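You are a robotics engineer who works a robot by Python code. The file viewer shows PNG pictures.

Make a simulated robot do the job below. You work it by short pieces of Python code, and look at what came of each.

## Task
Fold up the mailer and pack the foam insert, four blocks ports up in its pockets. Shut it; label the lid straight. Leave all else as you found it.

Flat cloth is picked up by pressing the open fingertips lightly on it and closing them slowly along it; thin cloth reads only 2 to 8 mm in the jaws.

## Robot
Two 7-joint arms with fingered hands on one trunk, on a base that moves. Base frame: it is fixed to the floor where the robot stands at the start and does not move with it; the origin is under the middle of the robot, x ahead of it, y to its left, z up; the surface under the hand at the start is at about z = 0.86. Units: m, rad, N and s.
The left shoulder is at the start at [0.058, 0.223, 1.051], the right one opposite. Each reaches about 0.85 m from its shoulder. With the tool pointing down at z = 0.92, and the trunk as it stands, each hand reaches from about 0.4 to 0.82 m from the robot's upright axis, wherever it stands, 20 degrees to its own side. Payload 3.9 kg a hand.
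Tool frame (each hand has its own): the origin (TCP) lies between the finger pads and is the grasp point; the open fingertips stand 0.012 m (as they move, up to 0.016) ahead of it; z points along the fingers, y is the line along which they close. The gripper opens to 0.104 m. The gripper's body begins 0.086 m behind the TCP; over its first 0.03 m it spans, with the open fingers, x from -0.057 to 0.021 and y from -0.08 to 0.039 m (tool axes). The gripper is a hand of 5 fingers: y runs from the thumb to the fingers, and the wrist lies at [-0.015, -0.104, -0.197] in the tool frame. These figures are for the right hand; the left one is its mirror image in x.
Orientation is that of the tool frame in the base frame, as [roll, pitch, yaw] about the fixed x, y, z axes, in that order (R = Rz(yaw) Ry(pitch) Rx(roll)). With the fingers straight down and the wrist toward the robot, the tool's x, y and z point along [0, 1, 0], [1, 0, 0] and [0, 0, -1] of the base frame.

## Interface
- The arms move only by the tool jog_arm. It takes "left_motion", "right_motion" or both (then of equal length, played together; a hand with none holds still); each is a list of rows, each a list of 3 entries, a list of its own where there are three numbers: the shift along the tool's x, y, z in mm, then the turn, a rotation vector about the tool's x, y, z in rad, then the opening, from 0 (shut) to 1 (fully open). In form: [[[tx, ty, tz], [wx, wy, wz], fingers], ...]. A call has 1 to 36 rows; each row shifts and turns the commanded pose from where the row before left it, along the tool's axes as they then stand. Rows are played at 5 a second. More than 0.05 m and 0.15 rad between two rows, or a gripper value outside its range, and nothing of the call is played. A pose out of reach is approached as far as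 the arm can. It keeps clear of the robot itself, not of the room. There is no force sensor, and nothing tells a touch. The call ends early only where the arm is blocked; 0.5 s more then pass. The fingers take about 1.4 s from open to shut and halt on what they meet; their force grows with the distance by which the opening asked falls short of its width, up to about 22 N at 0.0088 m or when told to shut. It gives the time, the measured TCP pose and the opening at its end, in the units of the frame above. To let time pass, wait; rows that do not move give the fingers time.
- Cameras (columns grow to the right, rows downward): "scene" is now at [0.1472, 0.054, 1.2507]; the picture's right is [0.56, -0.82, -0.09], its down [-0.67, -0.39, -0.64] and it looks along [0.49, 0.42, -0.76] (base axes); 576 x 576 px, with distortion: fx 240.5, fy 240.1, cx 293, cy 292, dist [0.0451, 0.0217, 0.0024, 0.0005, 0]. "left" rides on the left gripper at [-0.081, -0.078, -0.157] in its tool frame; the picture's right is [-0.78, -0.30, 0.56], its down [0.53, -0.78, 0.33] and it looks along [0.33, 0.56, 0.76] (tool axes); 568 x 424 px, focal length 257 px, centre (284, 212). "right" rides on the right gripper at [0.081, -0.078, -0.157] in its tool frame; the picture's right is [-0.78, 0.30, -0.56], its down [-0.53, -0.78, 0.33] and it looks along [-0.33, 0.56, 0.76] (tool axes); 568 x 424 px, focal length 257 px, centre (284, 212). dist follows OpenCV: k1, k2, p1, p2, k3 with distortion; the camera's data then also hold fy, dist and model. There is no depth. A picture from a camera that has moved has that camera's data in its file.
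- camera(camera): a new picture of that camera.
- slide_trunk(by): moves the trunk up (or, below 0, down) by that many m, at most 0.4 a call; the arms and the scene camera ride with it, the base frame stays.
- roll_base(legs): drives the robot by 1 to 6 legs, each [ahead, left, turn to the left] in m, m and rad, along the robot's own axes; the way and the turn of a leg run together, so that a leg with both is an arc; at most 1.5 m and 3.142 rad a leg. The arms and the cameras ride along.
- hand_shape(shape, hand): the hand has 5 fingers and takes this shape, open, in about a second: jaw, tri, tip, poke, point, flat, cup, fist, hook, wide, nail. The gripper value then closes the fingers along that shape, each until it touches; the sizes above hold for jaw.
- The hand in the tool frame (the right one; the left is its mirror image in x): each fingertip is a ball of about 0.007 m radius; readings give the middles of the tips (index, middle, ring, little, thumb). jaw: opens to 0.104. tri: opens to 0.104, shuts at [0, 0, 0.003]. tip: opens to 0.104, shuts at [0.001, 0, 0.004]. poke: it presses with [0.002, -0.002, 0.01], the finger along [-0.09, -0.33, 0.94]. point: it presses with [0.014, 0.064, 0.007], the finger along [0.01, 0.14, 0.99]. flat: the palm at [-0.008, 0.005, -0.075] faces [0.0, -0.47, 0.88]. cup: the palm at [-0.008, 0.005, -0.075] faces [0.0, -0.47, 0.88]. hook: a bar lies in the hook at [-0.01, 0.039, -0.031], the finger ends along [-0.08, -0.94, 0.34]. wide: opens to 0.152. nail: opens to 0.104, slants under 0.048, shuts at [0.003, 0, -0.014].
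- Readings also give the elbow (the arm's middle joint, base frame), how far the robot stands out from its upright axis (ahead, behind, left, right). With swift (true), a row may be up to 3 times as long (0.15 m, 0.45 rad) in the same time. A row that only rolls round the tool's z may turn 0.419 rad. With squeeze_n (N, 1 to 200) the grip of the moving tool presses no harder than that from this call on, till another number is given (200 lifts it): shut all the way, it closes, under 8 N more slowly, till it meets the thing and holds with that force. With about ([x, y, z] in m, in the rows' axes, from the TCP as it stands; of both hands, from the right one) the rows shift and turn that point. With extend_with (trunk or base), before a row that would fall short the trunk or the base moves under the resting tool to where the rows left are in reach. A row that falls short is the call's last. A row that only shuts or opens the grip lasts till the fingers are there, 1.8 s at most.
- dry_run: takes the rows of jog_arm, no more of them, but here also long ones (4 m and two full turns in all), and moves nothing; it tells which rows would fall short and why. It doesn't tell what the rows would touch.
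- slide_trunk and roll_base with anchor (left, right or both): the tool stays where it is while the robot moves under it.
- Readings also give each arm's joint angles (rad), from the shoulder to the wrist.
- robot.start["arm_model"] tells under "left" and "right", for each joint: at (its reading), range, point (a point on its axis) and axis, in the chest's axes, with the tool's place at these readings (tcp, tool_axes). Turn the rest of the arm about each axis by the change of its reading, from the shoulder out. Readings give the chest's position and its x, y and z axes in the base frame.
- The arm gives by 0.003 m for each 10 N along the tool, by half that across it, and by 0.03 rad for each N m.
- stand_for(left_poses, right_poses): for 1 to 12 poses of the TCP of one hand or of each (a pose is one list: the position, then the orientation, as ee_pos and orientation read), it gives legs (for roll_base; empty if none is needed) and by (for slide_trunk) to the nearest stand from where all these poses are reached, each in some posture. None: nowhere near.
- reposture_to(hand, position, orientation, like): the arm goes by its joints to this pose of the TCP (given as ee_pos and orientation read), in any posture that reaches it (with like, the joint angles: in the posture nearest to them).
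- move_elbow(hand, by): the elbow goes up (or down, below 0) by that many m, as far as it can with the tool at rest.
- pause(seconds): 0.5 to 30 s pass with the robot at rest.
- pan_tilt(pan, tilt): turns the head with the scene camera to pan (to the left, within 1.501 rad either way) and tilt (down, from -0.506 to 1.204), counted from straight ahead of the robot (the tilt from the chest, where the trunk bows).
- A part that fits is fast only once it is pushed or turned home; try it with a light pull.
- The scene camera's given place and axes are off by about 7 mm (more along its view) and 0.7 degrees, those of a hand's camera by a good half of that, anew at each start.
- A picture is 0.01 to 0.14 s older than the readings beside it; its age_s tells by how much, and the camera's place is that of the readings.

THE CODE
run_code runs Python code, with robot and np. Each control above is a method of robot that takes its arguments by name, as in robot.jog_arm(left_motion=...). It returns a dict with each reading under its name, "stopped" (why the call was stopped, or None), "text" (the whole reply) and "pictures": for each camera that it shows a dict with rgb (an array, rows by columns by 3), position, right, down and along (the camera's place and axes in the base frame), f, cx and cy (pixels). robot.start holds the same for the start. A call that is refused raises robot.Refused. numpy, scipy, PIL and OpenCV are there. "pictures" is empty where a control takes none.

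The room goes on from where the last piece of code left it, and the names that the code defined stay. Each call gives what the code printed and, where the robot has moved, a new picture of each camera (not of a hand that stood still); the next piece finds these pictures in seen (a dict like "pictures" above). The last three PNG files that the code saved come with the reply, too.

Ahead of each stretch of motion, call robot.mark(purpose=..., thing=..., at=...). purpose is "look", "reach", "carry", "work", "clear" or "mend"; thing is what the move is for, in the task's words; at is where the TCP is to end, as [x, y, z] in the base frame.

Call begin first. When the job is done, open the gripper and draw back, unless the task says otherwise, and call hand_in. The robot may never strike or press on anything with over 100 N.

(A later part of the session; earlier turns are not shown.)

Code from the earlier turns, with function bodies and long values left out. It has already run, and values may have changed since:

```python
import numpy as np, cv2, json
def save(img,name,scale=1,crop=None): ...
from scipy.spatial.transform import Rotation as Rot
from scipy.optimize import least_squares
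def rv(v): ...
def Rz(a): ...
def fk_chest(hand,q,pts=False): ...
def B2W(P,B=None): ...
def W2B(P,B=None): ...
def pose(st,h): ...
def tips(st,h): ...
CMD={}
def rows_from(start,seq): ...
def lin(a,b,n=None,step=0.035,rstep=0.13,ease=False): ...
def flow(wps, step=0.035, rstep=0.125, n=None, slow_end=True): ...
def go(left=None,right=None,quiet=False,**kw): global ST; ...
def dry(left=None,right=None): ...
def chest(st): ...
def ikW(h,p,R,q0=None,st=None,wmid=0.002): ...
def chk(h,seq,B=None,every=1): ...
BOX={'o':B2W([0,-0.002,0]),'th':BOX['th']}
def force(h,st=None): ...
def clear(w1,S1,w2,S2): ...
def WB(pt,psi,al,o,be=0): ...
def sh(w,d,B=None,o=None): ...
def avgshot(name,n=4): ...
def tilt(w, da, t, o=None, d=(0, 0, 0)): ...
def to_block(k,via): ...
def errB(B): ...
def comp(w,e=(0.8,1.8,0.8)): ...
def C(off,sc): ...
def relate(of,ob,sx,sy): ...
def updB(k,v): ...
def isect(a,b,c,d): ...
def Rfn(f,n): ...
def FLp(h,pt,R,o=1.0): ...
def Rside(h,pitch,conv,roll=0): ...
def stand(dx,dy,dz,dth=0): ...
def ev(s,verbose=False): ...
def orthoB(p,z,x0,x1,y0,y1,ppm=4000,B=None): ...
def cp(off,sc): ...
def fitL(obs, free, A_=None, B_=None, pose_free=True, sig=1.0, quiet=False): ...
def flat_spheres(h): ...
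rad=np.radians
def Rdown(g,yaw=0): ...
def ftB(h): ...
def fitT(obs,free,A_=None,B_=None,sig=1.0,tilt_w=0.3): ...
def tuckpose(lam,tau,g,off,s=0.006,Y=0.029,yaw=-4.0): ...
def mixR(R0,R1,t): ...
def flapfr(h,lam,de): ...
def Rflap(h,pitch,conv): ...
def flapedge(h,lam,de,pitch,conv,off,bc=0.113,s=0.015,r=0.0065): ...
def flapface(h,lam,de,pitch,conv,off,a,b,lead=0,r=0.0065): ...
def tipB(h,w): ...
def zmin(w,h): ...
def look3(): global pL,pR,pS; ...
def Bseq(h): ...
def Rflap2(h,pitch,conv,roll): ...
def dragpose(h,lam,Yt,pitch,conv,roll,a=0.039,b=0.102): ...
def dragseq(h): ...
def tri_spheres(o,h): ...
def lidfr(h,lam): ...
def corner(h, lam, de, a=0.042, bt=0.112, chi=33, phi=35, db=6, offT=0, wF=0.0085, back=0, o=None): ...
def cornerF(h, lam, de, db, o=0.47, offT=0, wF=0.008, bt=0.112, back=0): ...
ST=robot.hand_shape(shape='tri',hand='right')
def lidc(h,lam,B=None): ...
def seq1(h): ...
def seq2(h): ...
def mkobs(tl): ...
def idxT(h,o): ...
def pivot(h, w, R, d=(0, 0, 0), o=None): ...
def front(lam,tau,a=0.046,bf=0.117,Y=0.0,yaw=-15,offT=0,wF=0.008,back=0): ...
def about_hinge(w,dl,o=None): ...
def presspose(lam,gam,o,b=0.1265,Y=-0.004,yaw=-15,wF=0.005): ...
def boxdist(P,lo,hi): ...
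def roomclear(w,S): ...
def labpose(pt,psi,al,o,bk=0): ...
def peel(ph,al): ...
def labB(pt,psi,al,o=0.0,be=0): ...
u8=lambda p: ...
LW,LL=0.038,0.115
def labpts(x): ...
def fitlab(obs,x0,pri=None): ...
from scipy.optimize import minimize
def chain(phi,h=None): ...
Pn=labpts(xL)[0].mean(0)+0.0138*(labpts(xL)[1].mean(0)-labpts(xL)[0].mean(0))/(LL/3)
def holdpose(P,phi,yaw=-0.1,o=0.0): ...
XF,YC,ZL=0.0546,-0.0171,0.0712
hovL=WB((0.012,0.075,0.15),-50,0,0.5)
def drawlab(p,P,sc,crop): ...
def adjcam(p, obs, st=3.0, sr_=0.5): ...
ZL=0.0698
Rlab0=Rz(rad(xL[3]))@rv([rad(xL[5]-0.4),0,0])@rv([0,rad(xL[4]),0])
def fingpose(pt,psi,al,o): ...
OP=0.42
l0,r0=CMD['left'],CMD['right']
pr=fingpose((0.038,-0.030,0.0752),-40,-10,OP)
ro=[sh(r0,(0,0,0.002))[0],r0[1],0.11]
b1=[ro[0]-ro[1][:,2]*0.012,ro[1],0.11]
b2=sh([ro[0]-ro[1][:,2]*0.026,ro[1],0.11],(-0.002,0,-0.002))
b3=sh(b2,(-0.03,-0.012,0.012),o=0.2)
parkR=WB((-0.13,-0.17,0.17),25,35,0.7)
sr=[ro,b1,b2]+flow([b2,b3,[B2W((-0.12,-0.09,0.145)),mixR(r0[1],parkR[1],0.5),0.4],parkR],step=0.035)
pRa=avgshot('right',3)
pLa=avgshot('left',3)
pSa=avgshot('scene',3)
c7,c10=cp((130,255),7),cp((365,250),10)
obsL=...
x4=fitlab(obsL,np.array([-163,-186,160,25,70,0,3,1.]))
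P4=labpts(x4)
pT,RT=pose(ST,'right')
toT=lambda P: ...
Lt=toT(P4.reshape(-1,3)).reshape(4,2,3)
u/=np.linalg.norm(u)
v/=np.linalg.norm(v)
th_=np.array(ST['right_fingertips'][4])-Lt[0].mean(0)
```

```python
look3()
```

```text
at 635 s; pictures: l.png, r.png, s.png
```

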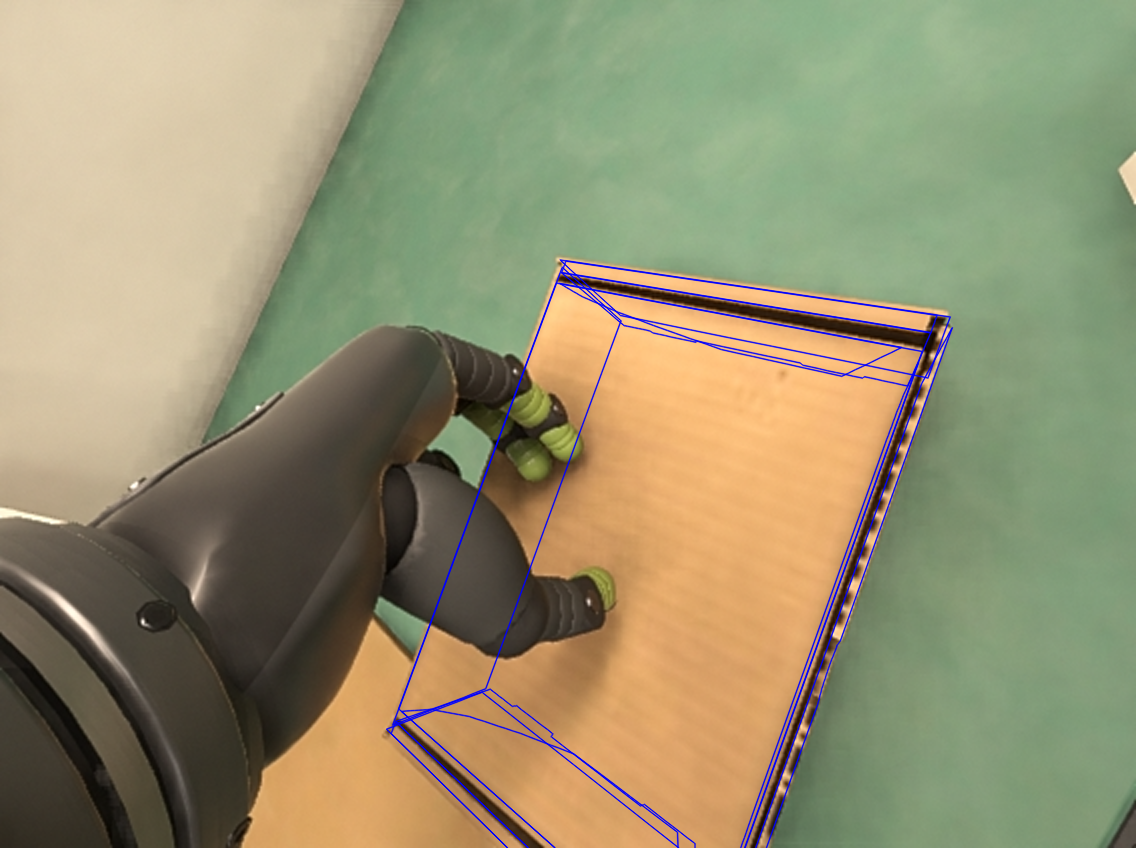

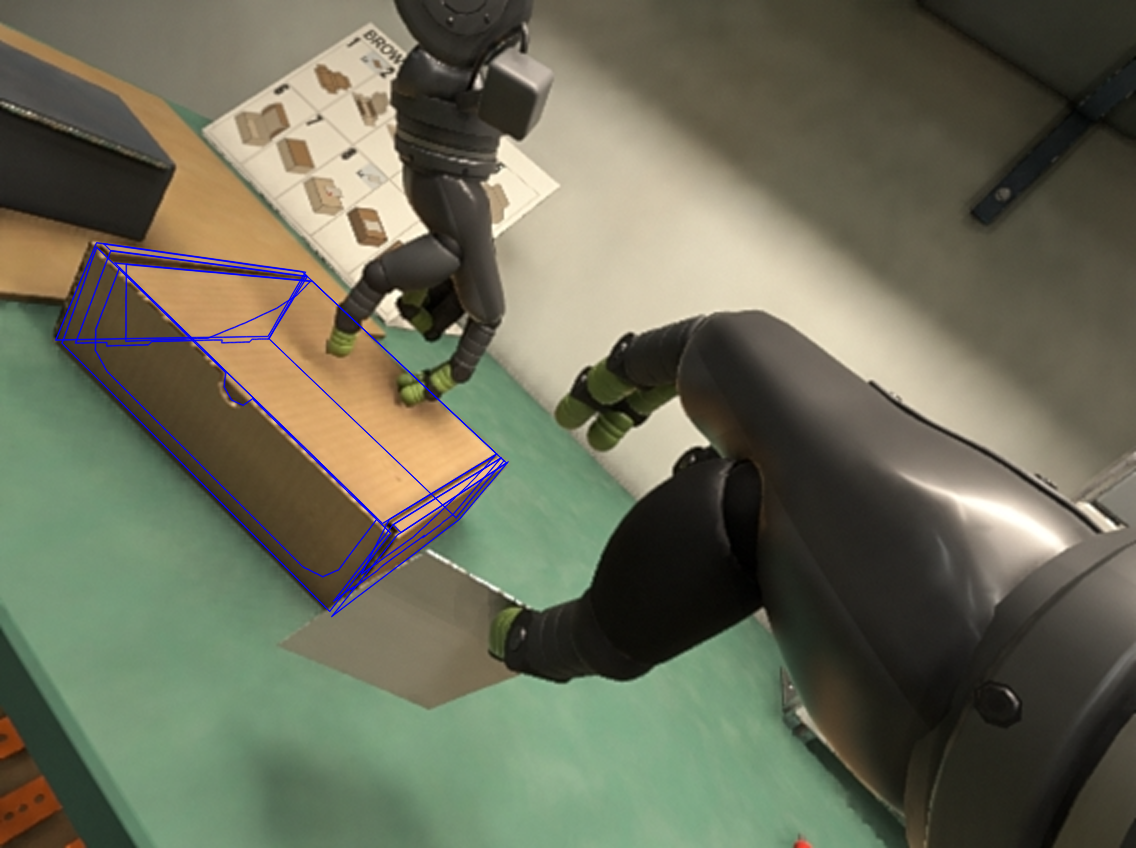

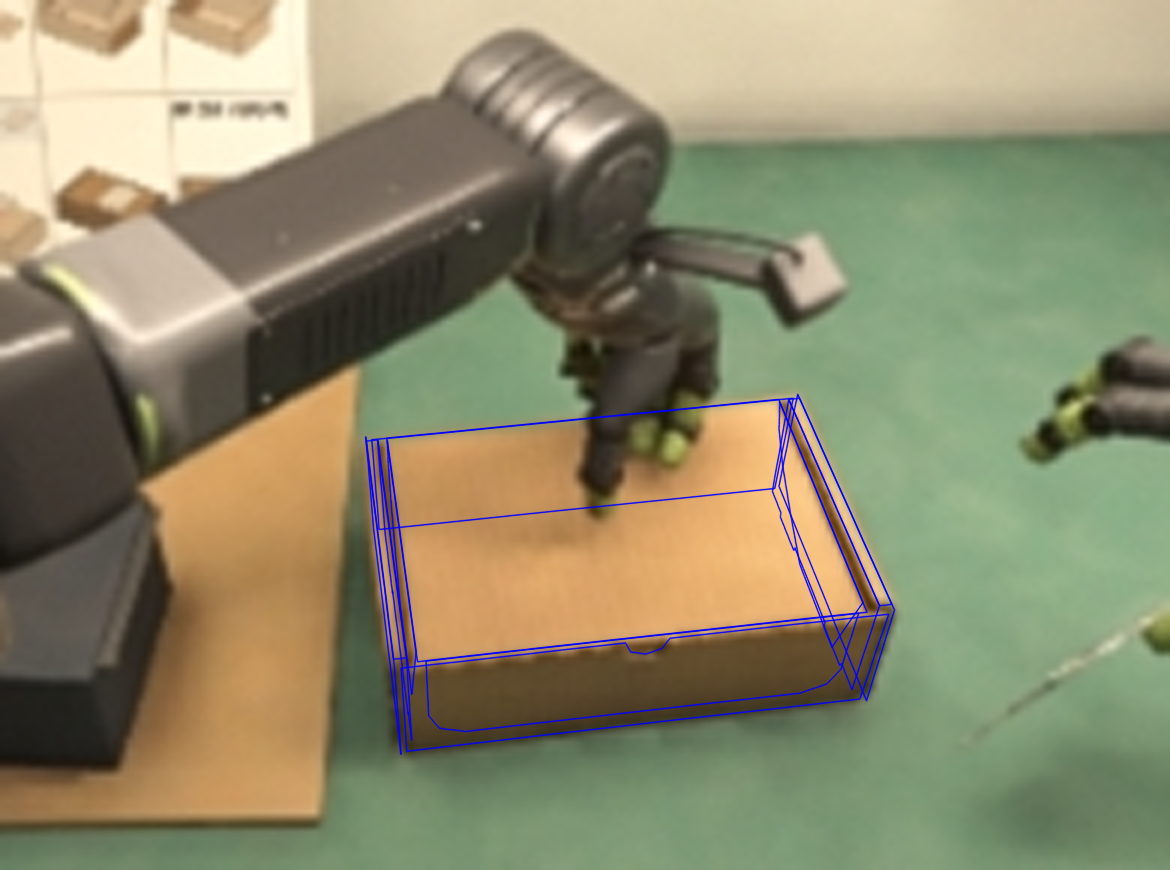

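```python
Rb=Rz(BOX['th'])
# label frame in the tool frame at the first try (pinched) and now
print('first try', (r0[1].T@Rb@Rlab0).round(3), (r0[1].T@(B2W(Pn)-r0[0])).round(4))
pw,Rw=pose(ST,'right')
Rl=Rz(rad(x4[3]))@rv([rad(x4[5]),0,0])@rv([0,rad(x4[4]),0]); Rlt=Rw.T@Rb@Rl; print('now',Rlt.round(3))
print('tips tool',((tips(ST,'right')-pw)@Rw).round(4))
def labhold(Rlt,pt,P,phi,yaw=0.0,o=0.15):
    # tool pose that puts the label's hold point (tool pt) at BOX P, near part pitched phi
    R=Rb@Rz(rad(yaw))@rv([0,rad(phi),0])@Rlt.T; return [B2W(P)-R@pt,R,o]
def chain2(phi,h,l1):
    l=LL/3; k=0.104
    def E(b):
        t2,t3=rad(phi+b[0]),rad(phi+b[0]+b[1]); return 0.5*k*rad(1)*(b[0]**2+b[1]**2)-(1.5*np.sin(t2)+0.5*np.sin(t3))
    cons=[] if h is None else [{'type':'ineq','fun':lambda b:(h-l1*np.sin(rad(phi))-l*np.sin(rad(phi+b[0]))-l*np.sin(rad(phi+b[0]+b[1])))*100},{'type':'ineq','fun':lambda b:(h-l1*np.sin(rad(phi))-l*np.sin(rad(phi+b[0])))*100}]
    b=minimize(E,[0,0],constraints=cons,method='SLSQP',options={'ftol':1e-10}).x; t=rad([phi,phi+b[0],phi+b[0]+b[1]]); L_=np.array([l1,l,l])
    return L_@np.cos(t),L_@np.sin(t),np.degrees(t).round(0)
for h in [None,0.07,0.06,0.05,0.04,0.03,0.025,0.0205]: print(h,chain2(40,h,0.0317))
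Rp=rv([-rad(20),0,0])@Rlt; print(Rp.round(3))
ptp=np.array([0,-0.008-0.052*0.15,0.003])+0.0085*Rp[:,2]
endR=labhold(Rp,ptp,(XF-2*LL/3-0.0317*np.cos(rad(40)),YC,ZL+0.0205),40)
print(W2B(endR[0]),(Rb.T@endR[1]).round(2))
print(hovL[0],W2B(hovL[0]))
```

```text
first try [[ 0.027  0.997  0.076]
 [-0.074 -0.074  0.994]
 [ 0.997 -0.032  0.072]] [ 0.0053  0.079  -0.0521]
now [[ 0.094  0.995  0.012]
 [-0.202  0.007  0.979]
 [ 0.975 -0.095  0.201]]
tips tool [[ 0.0091  0.0431  0.0044]
 [-0.0079  0.0433  0.0046]
 [-0.0253 -0.0071 -0.0548]
 [-0.0376 -0.0079 -0.0628]
 [-0.0003 -0.0445  0.0029]]
None (np.float64(0.07028048030389543), np.float64(0.08168362836134783), array([40., 52., 55.]))
0.07 (np.float64(0.08269445692118157), np.float64(0.0699999999999785), array([40., 42., 39.]))
0.06 (np.float64(0.08975535457643717), np.float64(0.05999999999998583), array([40., 35., 28.]))
0.05 (np.float64(0.09464191066330023), np.float64(0.05000000000000065), array([40., 28., 18.]))
0.04 (np.float64(0.09780975963269774), np.float64(0.040000000000000605), array([40., 22.,  8.]))
0.03 (np.float64(0.09972260396781035), np.float64(0.02999999999999699), array([40., 15., -0.]))
0.025 (np.float64(0.10067041067422622), np.float64(0.025000000000000015), array([40.,  7.,  0.]))
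0.0205 (np.float64(0.10095007614263882), np.float64(0.02049999999999999), array([40.,  0.,  0.]))
[[ 0.094  0.995  0.012]
 [ 0.144 -0.026  0.989]
 [ 0.985 -0.092 -0.146]]
[-0.042  -0.0172  0.0965] [[ 0.08  0.75  0.66]
 [ 1.   -0.03 -0.09]
 [-0.05  0.67 -0.74]]
[0.4864 0.1341 1.01  ] [0.012 0.075 0.15 ]
at 635 s; pictures: none, as the robot has not moved
```

```python
SR=tri_spheres(0.15,'right')
for psi in(-40,-50,-60):
  for o in(0.3,0.38):
    for be in(0,):
        w=fingpose((0.034,-0.034,0.0786),psi,-1,o); SL=tri_spheres(o,'left')
        th=W2B(w[0]+w[1]@[0,-0.008-0.052*o,0.003]); f1=W2B(w[0]+w[1]@[0.0087,0.0075+0.052*o,0.004]); f2=W2B(w[0]+w[1]@[-0.0087,0.0075+0.052*o,0.004])
        print(psi,o,'clear %.4f'%clear(w,SL,endR,SR),'thumb',th.round(3),'f',f1.round(3),f2.round(3))
preR=labhold(Rp,ptp,(XF-0.080,YC,ZL+0.105),40)
print('hover clear',clear(hovL,tri_spheres(0.5,'left'),preR,SR))
print(W2B(CMD['right'][0]),W2B(preR[0]))
sR=flow([CMD['right'],preR]); print(len(sR)); chk('right',sR+[endR],every=3)
```

```text
-40 0.3 clear -0.0019 thumb [-0.002 -0.004  0.08 ] f [ 0.04  -0.027  0.079] [ 0.028 -0.041  0.079]
-40 0.38 clear -0.0042 thumb [-0.008  0.001  0.081] f [ 0.04  -0.027  0.079] [ 0.028 -0.041  0.079]
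-50 0.3 clear 0.0061 thumb [0.004 0.002 0.08 ] f [ 0.041 -0.028  0.079] [ 0.027 -0.04   0.079]
-50 0.38 clear 0.0050 thumb [-0.001  0.008  0.081] f [ 0.041 -0.028  0.079] [ 0.027 -0.04   0.079]
-60 0.3 clear 0.0148 thumb [0.011 0.006 0.08 ] f [ 0.042 -0.03   0.079] [ 0.026 -0.038  0.079]
-60 0.38 clear 0.0147 thumb [0.007 0.014 0.081] f [ 0.042 -0.03   0.079] [ 0.026 -0.038  0.079]
hover clear 0.0393148496011419
[-0.13 -0.17  0.17] [-0.0211 -0.0172  0.181 ]
7
0 [ 1.75  1.29 -2.18  2.1   2.7   0.33 -1.21] e0.0001 el [-0.46 -0.31  0.39] wr [-0.26 -0.12  0.27]
3 [ 1.98  0.66 -2.57  2.11  2.86  1.05 -0.83] e0.0043 el [-0.32 -0.19  0.48] wr [-0.24  0.01  0.26]
6 [ 0.66  0.44 -0.88  1.96  2.83  1.17 -2.17] e0.0000 el [-0.37 -0.12  0.15] wr [-0.22  0.11  0.26]
7 [ 0.51  0.47 -0.96  1.88  2.62  1.04 -1.98] e0.0000 el [-0.41 -0.13  0.13] wr [-0.24  0.11  0.17]
at 635 s; pictures: none, as the robot has not moved
```

```python
print(np.round(ST['right_joint angles'],2), W2B(np.array(ST['right_elbow'])) if 'right_elbow' in ST else [k for k in ST if 'elbow' in k])
print([ (j['range']) for j in robot.start['arm_model']['right']['joints']] if 'joints' in robot.start['arm_model']['right'] else robot.start['arm_model']['right'])
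upL=[CMD['left'][0]+[0,0,0.03],CMD['left'][1],0.42]
hovL2=WB((0.018,0.07,0.145),-52,0,0.36)
sL=flow([CMD['left'],upL,hovL2]); 
sR=flow([CMD['right'],preR],n=9)
print(len(sL),len(sR))
sLx=sL+[sL[-1]]*(len(sR)-len(sL))
print([round(clear(a,tri_spheres(a[2],'left'),b,tri_spheres(b[2],'right')),3) for a,b in zip(sLx,sR)])
dry(right=sR+lin(preR,endR,4)); dry(left=sL)
```

```text
[ 1.44  1.4  -1.82  2.06  2.88  0.13 -1.47] [-0.5556 -0.4043  0.3726]
{'at': [1.87221, 0.28763, -1.24128, 2.01027, -1.96332, 1.91271, -1.56975], 'range': [[-1.15192, 2.96706], [-0.40143, 2.56563], [-2.56563, 2.56563], [0.03491, 2.51327], [-2.86234, 2.86234], [-2.00713, 2.00713], [-3.00197, 3.00197]], 'point': [[0.0389, -0.1558, 0.0002], [0.0389, -0.2253, 0.0], [0.1289, -0.2532, 0.028], [0.342, -0.3002, 0.1012], [0.3362, -0.2065, 0.1322], [0.2858, -0.013, 0.1799], [0.3258, -0.0128, 0.1422]], 'axis': [[0.0004, -1.0, -0.0021], [0.2979, 0.0021, -0.9546], [0.9155, -0.284, 0.285], [-0.3694, -0.3122, 0.8753], [-0.2451, 0.9413, 0.2323], [-0.6869, 0.0005, -0.7268], [0.7268, 0.0026, -0.6869]], 'slides': [False, False, False, False, False, False, False], 'tcp': [0.4218, 0.0026, 0.003], 'tool_axes': [[-0.0007, 1.0, 0.003], [0.9859, 0.0002, 0.167], [0.167, 0.0031, -0.9859]]}
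5 9
[np.float64(0.081), np.float64(0.086), np.float64(0.105), np.float64(0.113), np.float64(0.109), np.float64(0.087), np.float64(0.065), np.float64(0.048), np.float64(0.038)]
right hand would fall short: row 6, 7, 8, 9 (row 6: joint 3, 5 at its end (1 is at the shoulder); short by 0.025 m and 0.07 rad; another posture of the arm reaches the last pose; with extend_with the robot looks for a place from which the rows are in reach)
right fingertips at the last pose, as now bent (base frame): [[0.5, 0.049, 0.982], [0.505, 0.032, 0.982], [0.436, -0.005, 0.994], [0.434, -0.018, 0.999], [0.441, 0.019, 0.926]]
every row is in reach
left fingertips at the last pose, as now bent (base frame): [[0.514, 0.11, 1.001], [0.522, 0.125, 1.001], [0.5, 0.158, 1.061], [0.505, 0.168, 1.067], [0.467, 0.148, 1.003]]
at 635 s; pictures: scene
```

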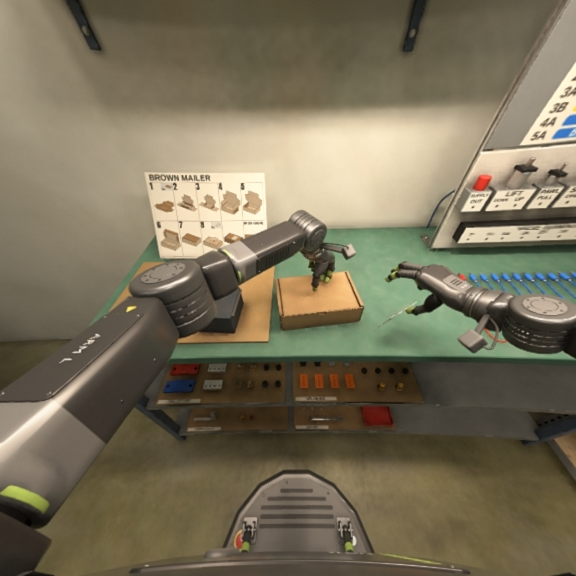

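```python
q0=np.array(ST['right_joint angles'])
for qs in ([0.66,0.44,-0.88,1.96,2.6,1.17,-2.1],[0.8,0.8,-1.1,1.96,2.5,1.0,-1.8],[1.0,1.0,-1.4,1.96,2.5,0.9,-1.5]):
    q,e,W=ikW('right',preR[0],preR[1],np.array(qs)); q2,e2,W2=ikW('right',endR[0],endR[1],q); print(q.round(2),round(e,4),W[3].round(2),'|',q2.round(2),round(e2,4),W2[3].round(2))
for name,via in [('turn first',[CMD['right'][0]+Rb@[0.02,0.02,0.01],preR[1],0.5]),('al50',WB((-0.08,-0.10,0.19),10,52,0.4)),('psi25',WB((-0.06,-0.07,0.19),25,42,0.4))]:
    s=flow([CMD['right'],via,preR]); print(name,len(s)); dry(right=s+lin(preR,endR,4))
```

```text
[ 0.66  0.44 -0.88  1.96  2.83  1.17 -2.17] 0.0 [-0.41 -0.23  0.15] | [ 0.51  0.47 -0.96  1.88  2.62  1.04 -1.98] 0.0 [-0.45 -0.23  0.13]
[ 0.66  0.44 -0.88  1.96  2.83  1.17 -2.17] 0.0 [-0.41 -0.23  0.15] | [ 0.51  0.47 -0.96  1.88  2.62  1.04 -1.98] 0.0 [-0.45 -0.23  0.13]
[ 0.66  0.44 -0.88  1.96  2.83  1.17 -2.17] 0.0 [-0.41 -0.23  0.15] | [ 0.51  0.47 -0.96  1.88  2.62  1.04 -1.98] 0.0 [-0.45 -0.23  0.13]
turn first 11
right hand would fall short: row 7, 8, 9 (row 7: joint 5 at its end (1 is at the shoulder); short by 0.022 m and 0.0 rad; another posture of the arm reaches the last pose; with extend_with the robot looks for a place from which the rows are in reach)
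right fingertips at the last pose, as now bent (base frame): [[0.5, 0.049, 0.982], [0.505, 0.032, 0.983], [0.436, -0.005, 0.994], [0.434, -0.018, 0.999], [0.441, 0.019, 0.926]]
al50 8
right hand would fall short: row 8 (row 8: the arm would meet the other arm; short by 0.005 m and 0.017 rad; another posture of the arm reaches the last pose; with extend_with the robot looks for a place from which the rows are in reach)
right fingertips at the last pose, as now bent (base frame): [[0.5, 0.049, 0.982], [0.505, 0.032, 0.983], [0.436, -0.005, 0.994], [0.434, -0.018, 0.999], [0.441, 0.019, 0.926]]
psi25 9
right hand would fall short: row 7, 8, 9 (row 7: joint 5 at its end (1 is at the shoulder); short by 0.015 m and 0.122 rad; another posture of the arm reaches the last pose; with extend_with the robot looks for a place from which the rows are in reach)
right fingertips at the last pose, as now bent (base frame): [[0.5, 0.049, 0.982], [0.505, 0.032, 0.983], [0.436, -0.005, 0.994], [0.434, -0.018, 0.999], [0.441, 0.019, 0.926]]
at 635 s; pictures: scene
```

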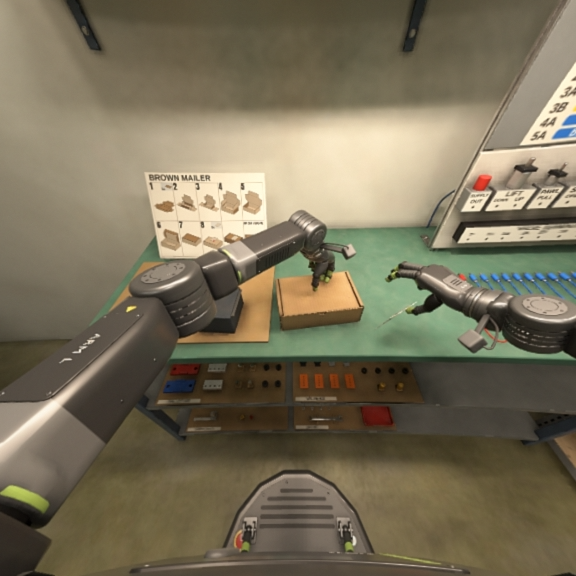

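```python
c_,Rc_=chest(ST)
Plab=(B2W(labpts(x4).reshape(-1,3))-pw)@Rw
def jpath(q0,q1,n=10):
    for t in np.linspace(0,1,n+1):
        p,R=fk_chest('right',q0+(q1-q0)*t)[:2]; p=c_+Rc_@p; R=Rc_@R
        L=W2B(Plab@R.T+p); print(round(t,1),W2B(p).round(3),'z',(Rb.T@R[:,2]).round(2),'far',L[6].round(3),L[7].round(3),'clr %.3f'%clear([p,R,0.7],tri_spheres(0.7,'right'),hovL2,tri_spheres(0.36,'left')))
midR=[preR[0]+Rb@[-0.035,-0.03,0.015],Rz(rad(6))@preR[1],0.7]
qm,e,W=ikW('right',midR[0],midR[1],np.array([0.66,0.44,-0.88,1.96,2.6,1.17,-2.1])); print(qm.round(2),e,W[3].round(2))
jpath(q0,qm)
```

```text
[ 0.79  0.74 -1.11  2.12  2.86  1.11 -1.91] 0.01243933552843313 [-0.43 -0.31  0.21]
0.0 [-0.13  -0.172  0.17 ] z [ 0.52  0.25 -0.82] far [-0.146 -0.124  0.047] [-0.11  -0.191  0.041] clr 0.208
0.1 [-0.113 -0.155  0.174] z [ 0.56  0.21 -0.8 ] far [-0.122 -0.111  0.049] [-0.088 -0.179  0.046] clr 0.184
0.2 [-0.099 -0.138  0.178] z [ 0.6   0.18 -0.78] far [-0.101 -0.097  0.051] [-0.067 -0.165  0.052] clr 0.161
0.3 [-0.086 -0.12   0.182] z [ 0.64  0.16 -0.75] far [-0.082 -0.081  0.055] [-0.05  -0.15   0.058] clr 0.140
0.4 [-0.075 -0.103  0.186] z [ 0.67  0.13 -0.73] far [-0.066 -0.065  0.059] [-0.036 -0.134  0.063] clr 0.120
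0.5 [-0.067 -0.087  0.19 ] z [ 0.7   0.11 -0.71] far [-0.052 -0.049  0.063] [-0.025 -0.12   0.069] clr 0.103
0.6 [-0.061 -0.073  0.193] z [ 0.71  0.08 -0.69] far [-0.042 -0.035  0.067] [-0.018 -0.107  0.073] clr 0.090
0.7 [-0.057 -0.062  0.196] z [ 0.73  0.06 -0.68] far [-0.034 -0.023  0.071] [-0.014 -0.096  0.075] clr 0.080
0.8 [-0.055 -0.054  0.197] z [ 0.73  0.03 -0.68] far [-0.029 -0.014  0.072] [-0.014 -0.088  0.075] clr 0.074
0.9 [-0.055 -0.048  0.196] z [ 0.72 -0.   -0.69] far [-0.028 -0.007  0.072] [-0.018 -0.082  0.073] clr 0.071
1.0 [-0.057 -0.046  0.192] z [ 0.71 -0.03 -0.71] far [-0.03  -0.003  0.069] [-0.025 -0.079  0.068] clr 0.071
at 635 s; pictures: none, as the robot has not moved
```

```python
for off,yw in[((-0.005,-0.005,0.055),0),((0.0,0.0,0.07),0)]:
    midR=[preR[0]+Rb@off,Rz(rad(yw))@preR[1],0.7]
    qm,e,W=ikW('right',midR[0],midR[1],np.array([0.66,0.44,-0.88,1.96,2.6,1.17,-2.1])); print(qm.round(2),e,W[3].round(2))
    jpath(q0,qm)
```

```text
[ 0.49  0.1  -0.46  2.04  2.86  1.17 -2.73] 0.00023562042688973512 [-0.43 -0.13  0.1 ]
0.0 [-0.13  -0.172  0.17 ] z [ 0.52  0.25 -0.82] far [-0.146 -0.124  0.047] [-0.11  -0.191  0.041] clr 0.208
0.1 [-0.099 -0.13   0.188] z [ 0.6   0.21 -0.77] far [-0.101 -0.092  0.06 ] [-0.062 -0.157  0.064] clr 0.153
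0.2 [-0.074 -0.084  0.208] z [ 0.68  0.2  -0.7 ] far [-0.062 -0.053  0.079] [-0.022 -0.117  0.09 ] clr 0.104
0.3 [-0.055 -0.042  0.23 ] z [ 0.75  0.19 -0.63] far [-0.03  -0.013  0.102] [ 0.009 -0.076  0.119] clr 0.069
0.4 [-0.042 -0.006  0.253] z [ 0.81  0.17 -0.56] far [-0.006  0.023  0.128] [ 0.03  -0.041  0.148] clr 0.043
0.5 [-0.032  0.018  0.275] z [ 0.85  0.14 -0.51] far [0.013 0.049 0.153] [ 0.044 -0.018  0.172] clr 0.022
0.6 [-0.025  0.03   0.291] z [ 0.87  0.1  -0.48] far [0.025 0.062 0.172] [ 0.051 -0.008  0.189] clr 0.020
0.7 [-0.02   0.029  0.298] z [ 0.87  0.04 -0.5 ] far [0.032 0.062 0.18 ] [ 0.051 -0.01   0.193] clr 0.022
0.8 [-0.016  0.017  0.293] z [ 0.84 -0.02 -0.55] far [0.031 0.052 0.174] [ 0.043 -0.023  0.182] clr 0.029
0.9 [-0.018 -0.001  0.272] z [ 0.77 -0.07 -0.63] far [0.021 0.036 0.151] [ 0.026 -0.04   0.154] clr 0.037
1.0 [-0.026 -0.022  0.236] z [ 0.66 -0.09 -0.74] far [-0.002  0.019  0.112] [-0.004 -0.057  0.11 ] clr 0.044
[ 0.52  0.05 -0.44  2.02  2.86  1.2  -2.78] 0.00020603715086755012 [-0.41 -0.11  0.11]
0.0 [-0.13  -0.172  0.17 ] z [ 0.52  0.25 -0.82] far [-0.146 -0.124  0.047] [-0.11  -0.191  0.041] clr 0.208
0.1 [-0.097 -0.128  0.19 ] z [ 0.61  0.21 -0.76] far [-0.098 -0.091  0.063] [-0.059 -0.156  0.066] clr 0.151
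0.2 [-0.07  -0.082  0.213] z [ 0.69  0.19 -0.69] far [-0.057 -0.051  0.084] [-0.017 -0.114  0.096] clr 0.101
0.3 [-0.051 -0.038  0.238] z [ 0.77  0.18 -0.62] far [-0.023 -0.009  0.111] [ 0.015 -0.072  0.129] clr 0.067
0.4 [-0.037 -0.001  0.264] z [ 0.82  0.17 -0.54] far [0.002 0.027 0.14 ] [ 0.038 -0.037  0.161] clr 0.039
0.5 [-0.028  0.023  0.289] z [ 0.86  0.14 -0.49] far [0.021 0.053 0.168] [ 0.051 -0.013  0.189] clr 0.023
0.6 [-0.021  0.035  0.307] z [ 0.88  0.09 -0.46] far [0.033 0.066 0.189] [ 0.058 -0.004  0.208] clr 0.023
0.7 [-0.015  0.033  0.316] z [ 0.88  0.03 -0.47] far [0.039 0.065 0.199] [ 0.057 -0.007  0.213] clr 0.023
0.8 [-0.012  0.021  0.311] z [ 0.85 -0.03 -0.53] far [0.038 0.054 0.192] [ 0.049 -0.02   0.201] clr 0.028
0.9 [-0.013  0.002  0.289] z [ 0.78 -0.08 -0.63] far [0.027 0.039 0.167] [ 0.031 -0.037  0.171] clr 0.038
1.0 [-0.021 -0.017  0.251] z [ 0.66 -0.09 -0.74] far [0.003 0.024 0.127] [ 0.001 -0.052  0.125] clr 0.038
at 635 s; pictures: none, as the robot has not moved
```

```python
def ik_el(h,w,q,ez):
    c,Rc_=chest(ST); p=Rc_.T@(w[0]-c); R=Rc_.T@w[1]
    def f(q):
        pp,RR,W=fk_chest(h,q,True)
        return np.r_[pp-p,0.2*Rot.from_matrix(RR@R.T).as_rotvec(),0.3*(W2B(W[3]@Rc_.T+c)[2]-ez)]
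    r=least_squares(f,q,max_nfev=100); return r.x,np.linalg.norm(r.fun)
def manifold(w,q,zs):
    for ez in zs:
        q,e=ik_el('right',w,q,ez); print('   ',ez,q.round(2),round(e,4))
print('park'); manifold(CMD['right'],q0,[0.37,0.33,0.28,0.23,0.18,0.14,0.11])
qq=np.array([0.66,0.44,-0.88,1.96,2.83,1.17,-2.17])
print('pre'); manifold(preR,qq,[0.12,0.15,0.2,0.25,0.3,0.35,0.4])
print('end'); manifold(endR,qq,[0.10,0.13,0.2,0.25,0.3])
```

```text
park
    0.37 [ 1.45  1.39 -1.83  2.06  2.93  0.14 -1.52] 0.0
    0.33 [ 0.73  1.37 -1.03  2.06  3.81  0.17 -2.49] 0.0
    0.28 [ 0.29  1.24 -0.48  2.06  4.2   0.31 -2.98] 0.0
    0.23 [ 0.14  1.08 -0.22  2.06  4.3   0.48 -3.2 ] 0.0
    0.18 [ 0.09  0.89 -0.05  2.06  4.32  0.67 -3.35] 0.0
    0.14 [ 0.09  0.71  0.07  2.06  4.3   0.85 -3.46] 0.0
    0.11 [ 0.12  0.54  0.17  2.06  4.26  1.02 -3.55] 0.0
pre
    0.12 [ 0.53  0.32 -0.7   1.96  2.8   1.11 -2.36] 0.0
    0.15 [ 0.65  0.43 -0.87  1.96  2.83  1.16 -2.18] 0.0
    0.2 [ 0.85  0.55 -1.12  1.96  2.88  1.23 -1.95] 0.0
    0.25 [ 1.06  0.61 -1.38  1.96  2.93  1.27 -1.75] 0.0
    0.3 [ 1.27  0.62 -1.63  1.96  2.99  1.31 -1.56] 0.0
    0.35 [ 1.47  0.59 -1.87  1.96  3.05  1.33 -1.37] 0.0
    0.4 [ 1.66  0.52 -2.1   1.96  3.12  1.34 -1.17] 0.0
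end
    0.1 [ 0.37  0.36 -0.76  1.88  2.6   0.95 -2.17] 0.0
    0.13 [ 0.51  0.47 -0.96  1.88  2.62  1.05 -1.98] 0.0
    0.2 [ 0.85  0.6  -1.38  1.88  2.7   1.2  -1.65] 0.0
    0.25 [ 1.08  0.6  -1.67  1.88  2.77  1.29 -1.45] 0.0
    0.3 [ 1.3   0.56 -1.95  1.88  2.85  1.35 -1.25] 0.0
at 635 s; pictures: none, as the robot has not moved
```

```python
dx,dz,t=chain2(26,None,0.0317); print(dx,dz,t)
preR=labhold(Rp,ptp,(XF-dx-0.004,YC,ZL+dz+0.022),26)
print('pre',W2B(preR[0]),(Rb.T@preR[1][:,2]).round(2)); manifold(preR,qq,[0.12,0.2,0.3,0.35])
via=WB((-0.105,-0.12,0.195),14,50,0.4)
sR=flow([CMD['right'],via,preR]); sL=flow([CMD['left'],upL,hovL2]); print(len(sR),len(sL))
sLx=sL+[sL[-1]]*(len(sR)-len(sL))
for a,b in zip(sLx,sR):
    k=(0.7-b[2])/0.55; th=np.array([0,-0.008-0.052*b[2],0.003]); Pl=(Plab-[0,-0.0444,0.003])@rv([-rad(20)*k,0,0]).T+th; L=W2B(Pl@b[1].T+b[0])
    print(round(clear(a,tri_spheres(a[2],'left'),b,tri_spheres(b[2],'right')),3),L[6].round(3),L[7].round(3))
prL=fingpose((0.034,-0.034,0.0786),-52,-1,0.34)
allR=sR+lin(preR,endR,4); allL=sLx+[sLx[-1]]*4+lin(hovL2,prL,4); allR+=[allR[-1]]*4
dry(left=allL,right=allR)
```

```text
0.0852852262434421 0.0653445158360284 [26. 40. 44.]
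pre [-0.032  -0.0172  0.1642] [ 0.82 -0.09 -0.56]
    0.12 [ 0.47  0.44 -0.87  1.92  2.37  0.95 -1.92] 0.0
    0.2 [ 0.84  0.6  -1.34  1.92  2.46  1.21 -1.59] 0.0
    0.3 [ 1.29  0.58 -1.9   1.92  2.63  1.44 -1.24] 0.0
    0.35 [ 1.49  0.5  -2.15  1.92  2.74  1.53 -1.06] 0.0
8 5
0.082 [-0.125 -0.106  0.062] [-0.092 -0.174  0.056]
0.084 [-0.094 -0.083  0.082] [-0.065 -0.153  0.078]
0.106 [-0.062 -0.06   0.1  ] [-0.037 -0.132  0.096]
0.128 [-0.036 -0.042  0.107] [-0.017 -0.116  0.104]
0.12 [-0.009 -0.024  0.11 ] [ 0.004 -0.098  0.108]
0.091 [ 0.02  -0.004  0.109] [ 0.028 -0.079  0.108]
0.066 [0.044 0.013 0.106] [ 0.047 -0.063  0.105]
0.051 [0.059 0.022 0.102] [ 0.059 -0.054  0.102]
every row is in reach
left fingertips at the last pose, as now bent (base frame): [[0.544, 0.032, 0.939], [0.553, 0.046, 0.939], [0.532, 0.079, 1.0], [0.537, 0.089, 1.006], [0.498, 0.07, 0.941]]
right fingertips at the last pose, as now bent (base frame): [[0.5, 0.049, 0.982], [0.505, 0.032, 0.983], [0.436, -0.005, 0.994], [0.434, -0.018, 0.999], [0.441, 0.019, 0.926]]
at 635 s; pictures: scene
```

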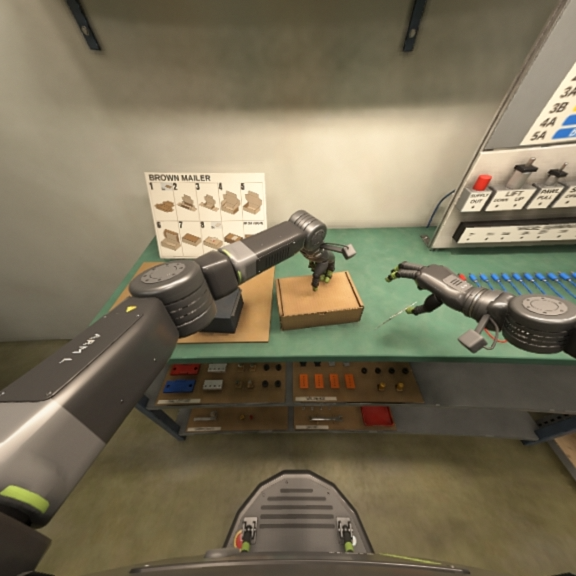

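```python
preR=labhold(Rp,ptp,(XF-dx-0.004,YC,ZL+dz+0.028),26)
via=WB((-0.125,-0.125,0.208),14,50,0.4)
sR=flow([CMD['right'],via,preR],n=10); sL=flow([CMD['left'],upL,hovL2])
sLx=sL+[sL[-1]]*(len(sR)-len(sL))
t=robot.dry_run(left_motion=rows_from(CMD['left'],sLx),right_motion=rows_from(CMD['right'],sR))['text']; print(t[:200])
if 'every row is in reach' in t:
    robot.mark(purpose='mend',thing='label (did not stay on the lid; lay it again)',at=[float(v) for v in preR[0]])
    go(left=sL,right=sR)
    print(np.round(ST['right_joint angles'],2)); look3()
```

```text
every row is in reach
left fingertips at the last pose, as now bent (base frame): [[0.514, 0.11, 1.001], [0.522, 0.125, 1.001], [0.5, 0.158, 1.061], [0.505, 0.168, 1.067], [0.467, 0.148, 1.003]]
right
left tcpB [0.0179 0.071  0.1461] err mm [-0.1  1.   1.1] rot [0.002 0.004 0.001] open 0.0353 idx [0.0274 0.045  0.1418] thb [0.0018 0.0922 0.1428] q [ 1.36  0.33 -1.34  1.25  1.25 -1.02  0.14]
right tcpB [-0.0314 -0.0168  0.1708] err mm [0.6 0.5 0.6] rot [ 0.003  0.005 -0.003] open 0.0407 idx [-0.0128 -0.01    0.1907] thb [-0.0416 -0.0161  0.1525] q [ 1.14  0.63 -1.69  1.95  2.58  1.37 -1.38]
[ 1.14  0.63 -1.69  1.95  2.58  1.37 -1.38]
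at 638 s; pictures: scene, right, left, l.png, r.png, s.png
```

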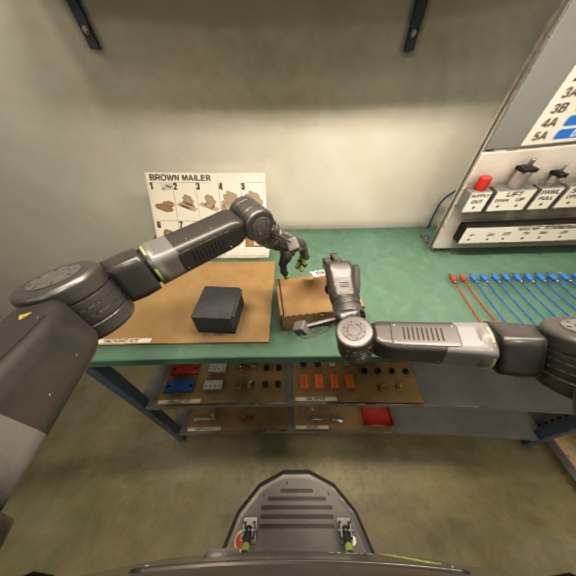

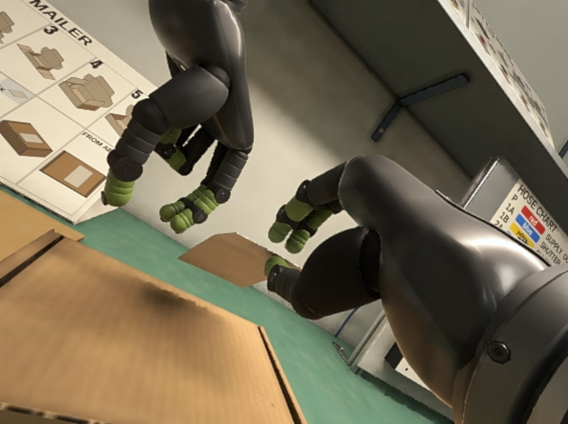

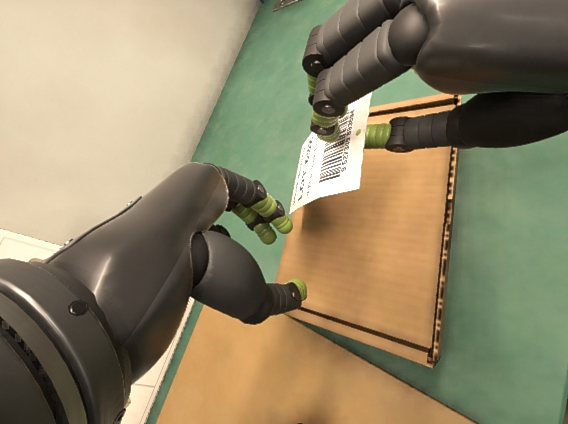

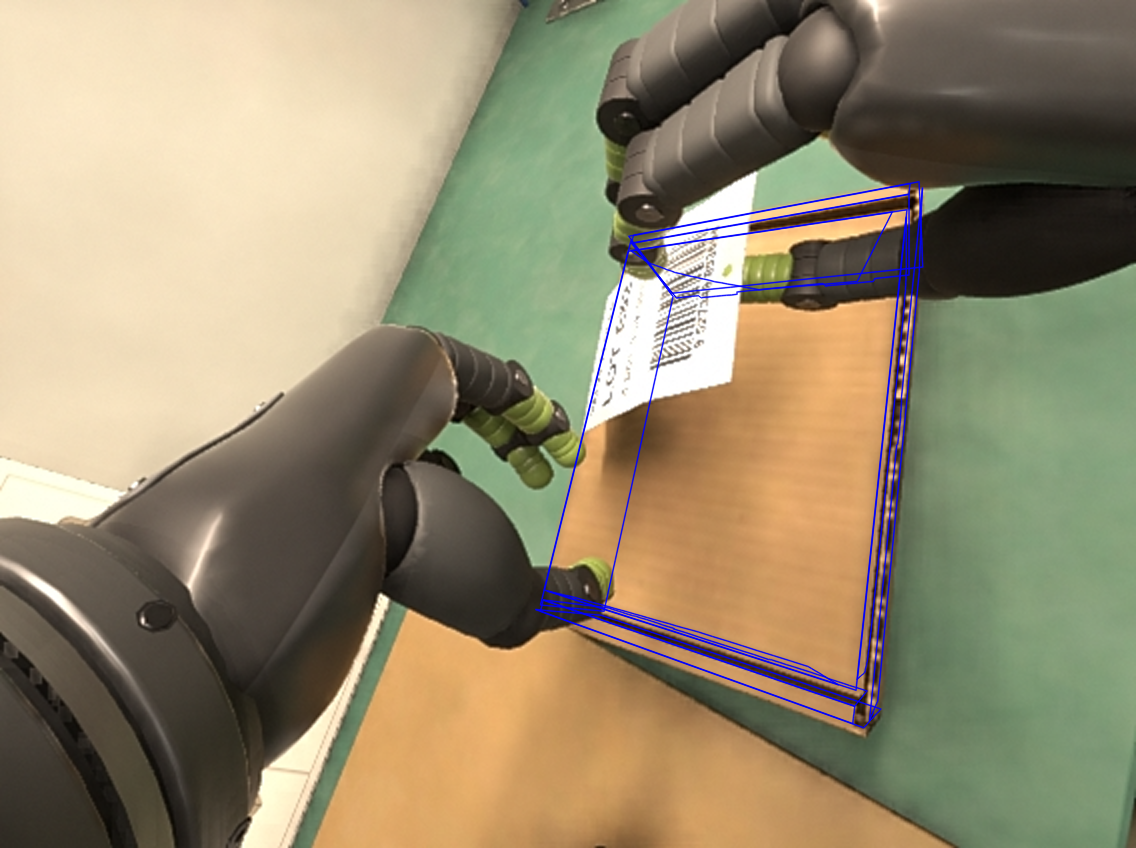

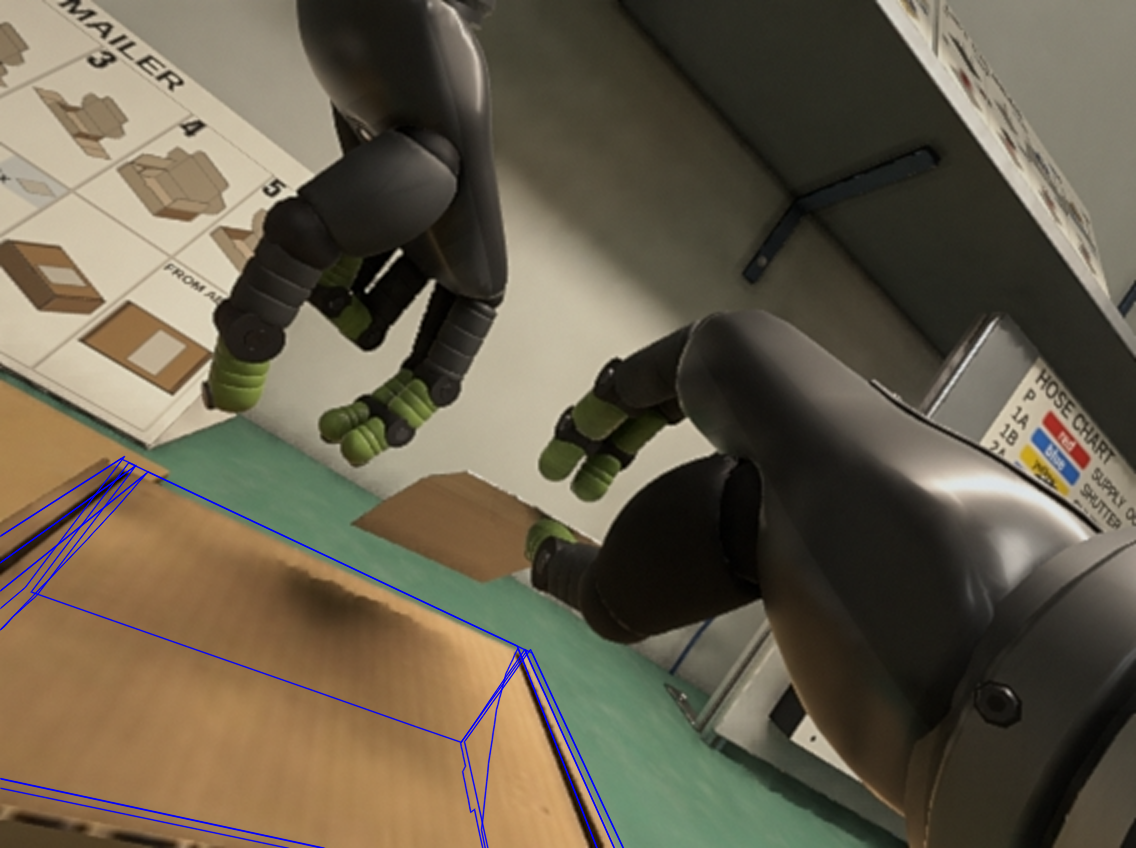

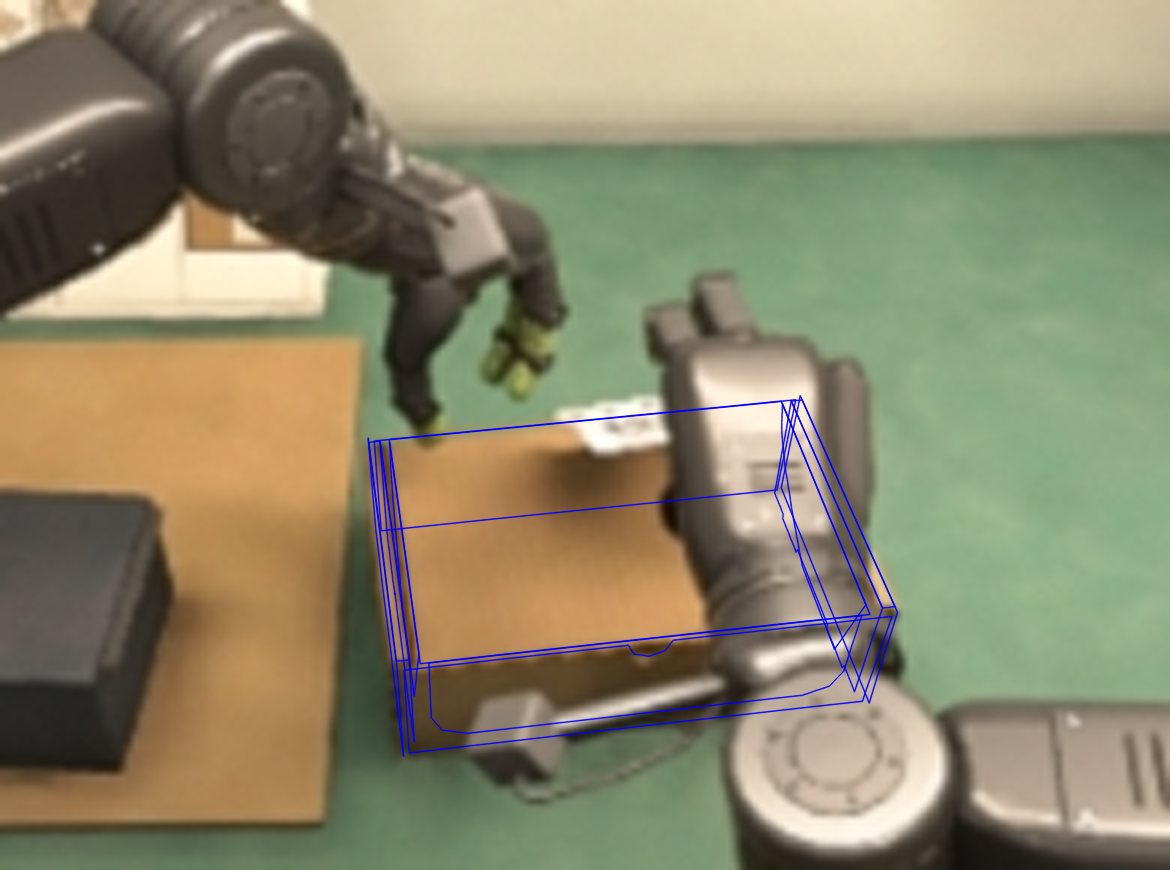

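```python
print(ST['text'][:1500])
r_=robot.camera(camera='left'); print({k:v for k,v in r_.items() if 'open' in k or 'grip' in k or k=='time'})
pw,Rw=pose(ST,'right'); print('tips tool',((tips(ST,'right')-pw)@Rw).round(4))
print(rows_from(sR[-4],sR[-3:]))
aL=avgshot('left'); aR=avgshot('right')
save(u8(aL),'l.png',6,(270,70,430,230)); save(u8(aR),'r.png',7,(165,205,325,315))
```

```text
time: 637.7
left_ee_pos: [0.4933, 0.1325, 1.0061]
left_orientation: [-3.138, 0.002, 1.036]
left_opening: 0.0353
left_shape: tri
left_fingertips: [[-0.0085, 0.0263, 0.0042], [0.0096, 0.0253, 0.0037], [0.0255, -0.0074, -0.0553], [0.0369, -0.008, -0.0625], [0.0004, -0.0266, 0.0034]]
left_joint angles: [1.363, 0.326, -1.344, 1.251, 1.246, -1.016, 0.138]
left_elbow: [0.1587, 0.3654, 1.1882]
right_ee_pos: [0.4793, 0.0329, 1.0308]
right_orientation: [2.174, 0.028, 1.849]
right_opening: 0.0407
right_shape: tri
right_fingertips: [[0.0079, 0.0267, 0.0033], [-0.0085, 0.0268, 0.0018], [-0.0249, -0.0042, -0.0664], [-0.0372, -0.0046, -0.0692], [0.0002, -0.0209, 0.0019]]
right_joint angles: [1.14, 0.628, -1.688, 1.951, 2.578, 1.368, -1.384]
right_elbow: [0.2687, -0.3383, 1.1267]
left joints allow a turn about the tool's z of: [0.873, -2.094]
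right joints allow a turn about the tool's z of: [2.269, -1.92]
trunk travel left (down, up): [-0.36, 0.031]
robot x, y, heading: [-0.0795, -0.0131, 0.24]
stands out: [0.652, 0.325, 0.384, 0.465]
chest position: [-0.1061, -0.0178, 1.2467]
chest axes: [[0.9715, 0.237, -0.0064], [-0.237, 0.9715, 0.0002], [0.0063, 0.0013, 1.0]]
head pan, tilt: [-0.002, 0.799]
{}
tips tool [[ 0.0079  0.0267  0.0033]
 [-0.0085  0.0268  0.0018]
 [-0.0249 -0.0042 -0.0664]
 [-0.0372 -0.0046 -0.0692]
 [ 0.0002 -0.0209  0.0019]]
[[[20.102821075809228, 6.325648048517795, 23.693777712618544], [-0.016981341655737735, -0.051483887927332314, 0.03221129056718111], 0.20644519107641432], [[18.30625932219128, 2.8447474202912297, 21.732196601976565], [-0.013585073324589856, -0.04118711034186573, 0.025769032453744612], 0.1703202687875091], [[11.296115182845496, 0.3431664657325276, 13.109611301183115], [-0.007641603745082195, -0.0231677495672993, 0.014495080755231425], 0.15]]
at 641 s; pictures: l.png, r.png
```

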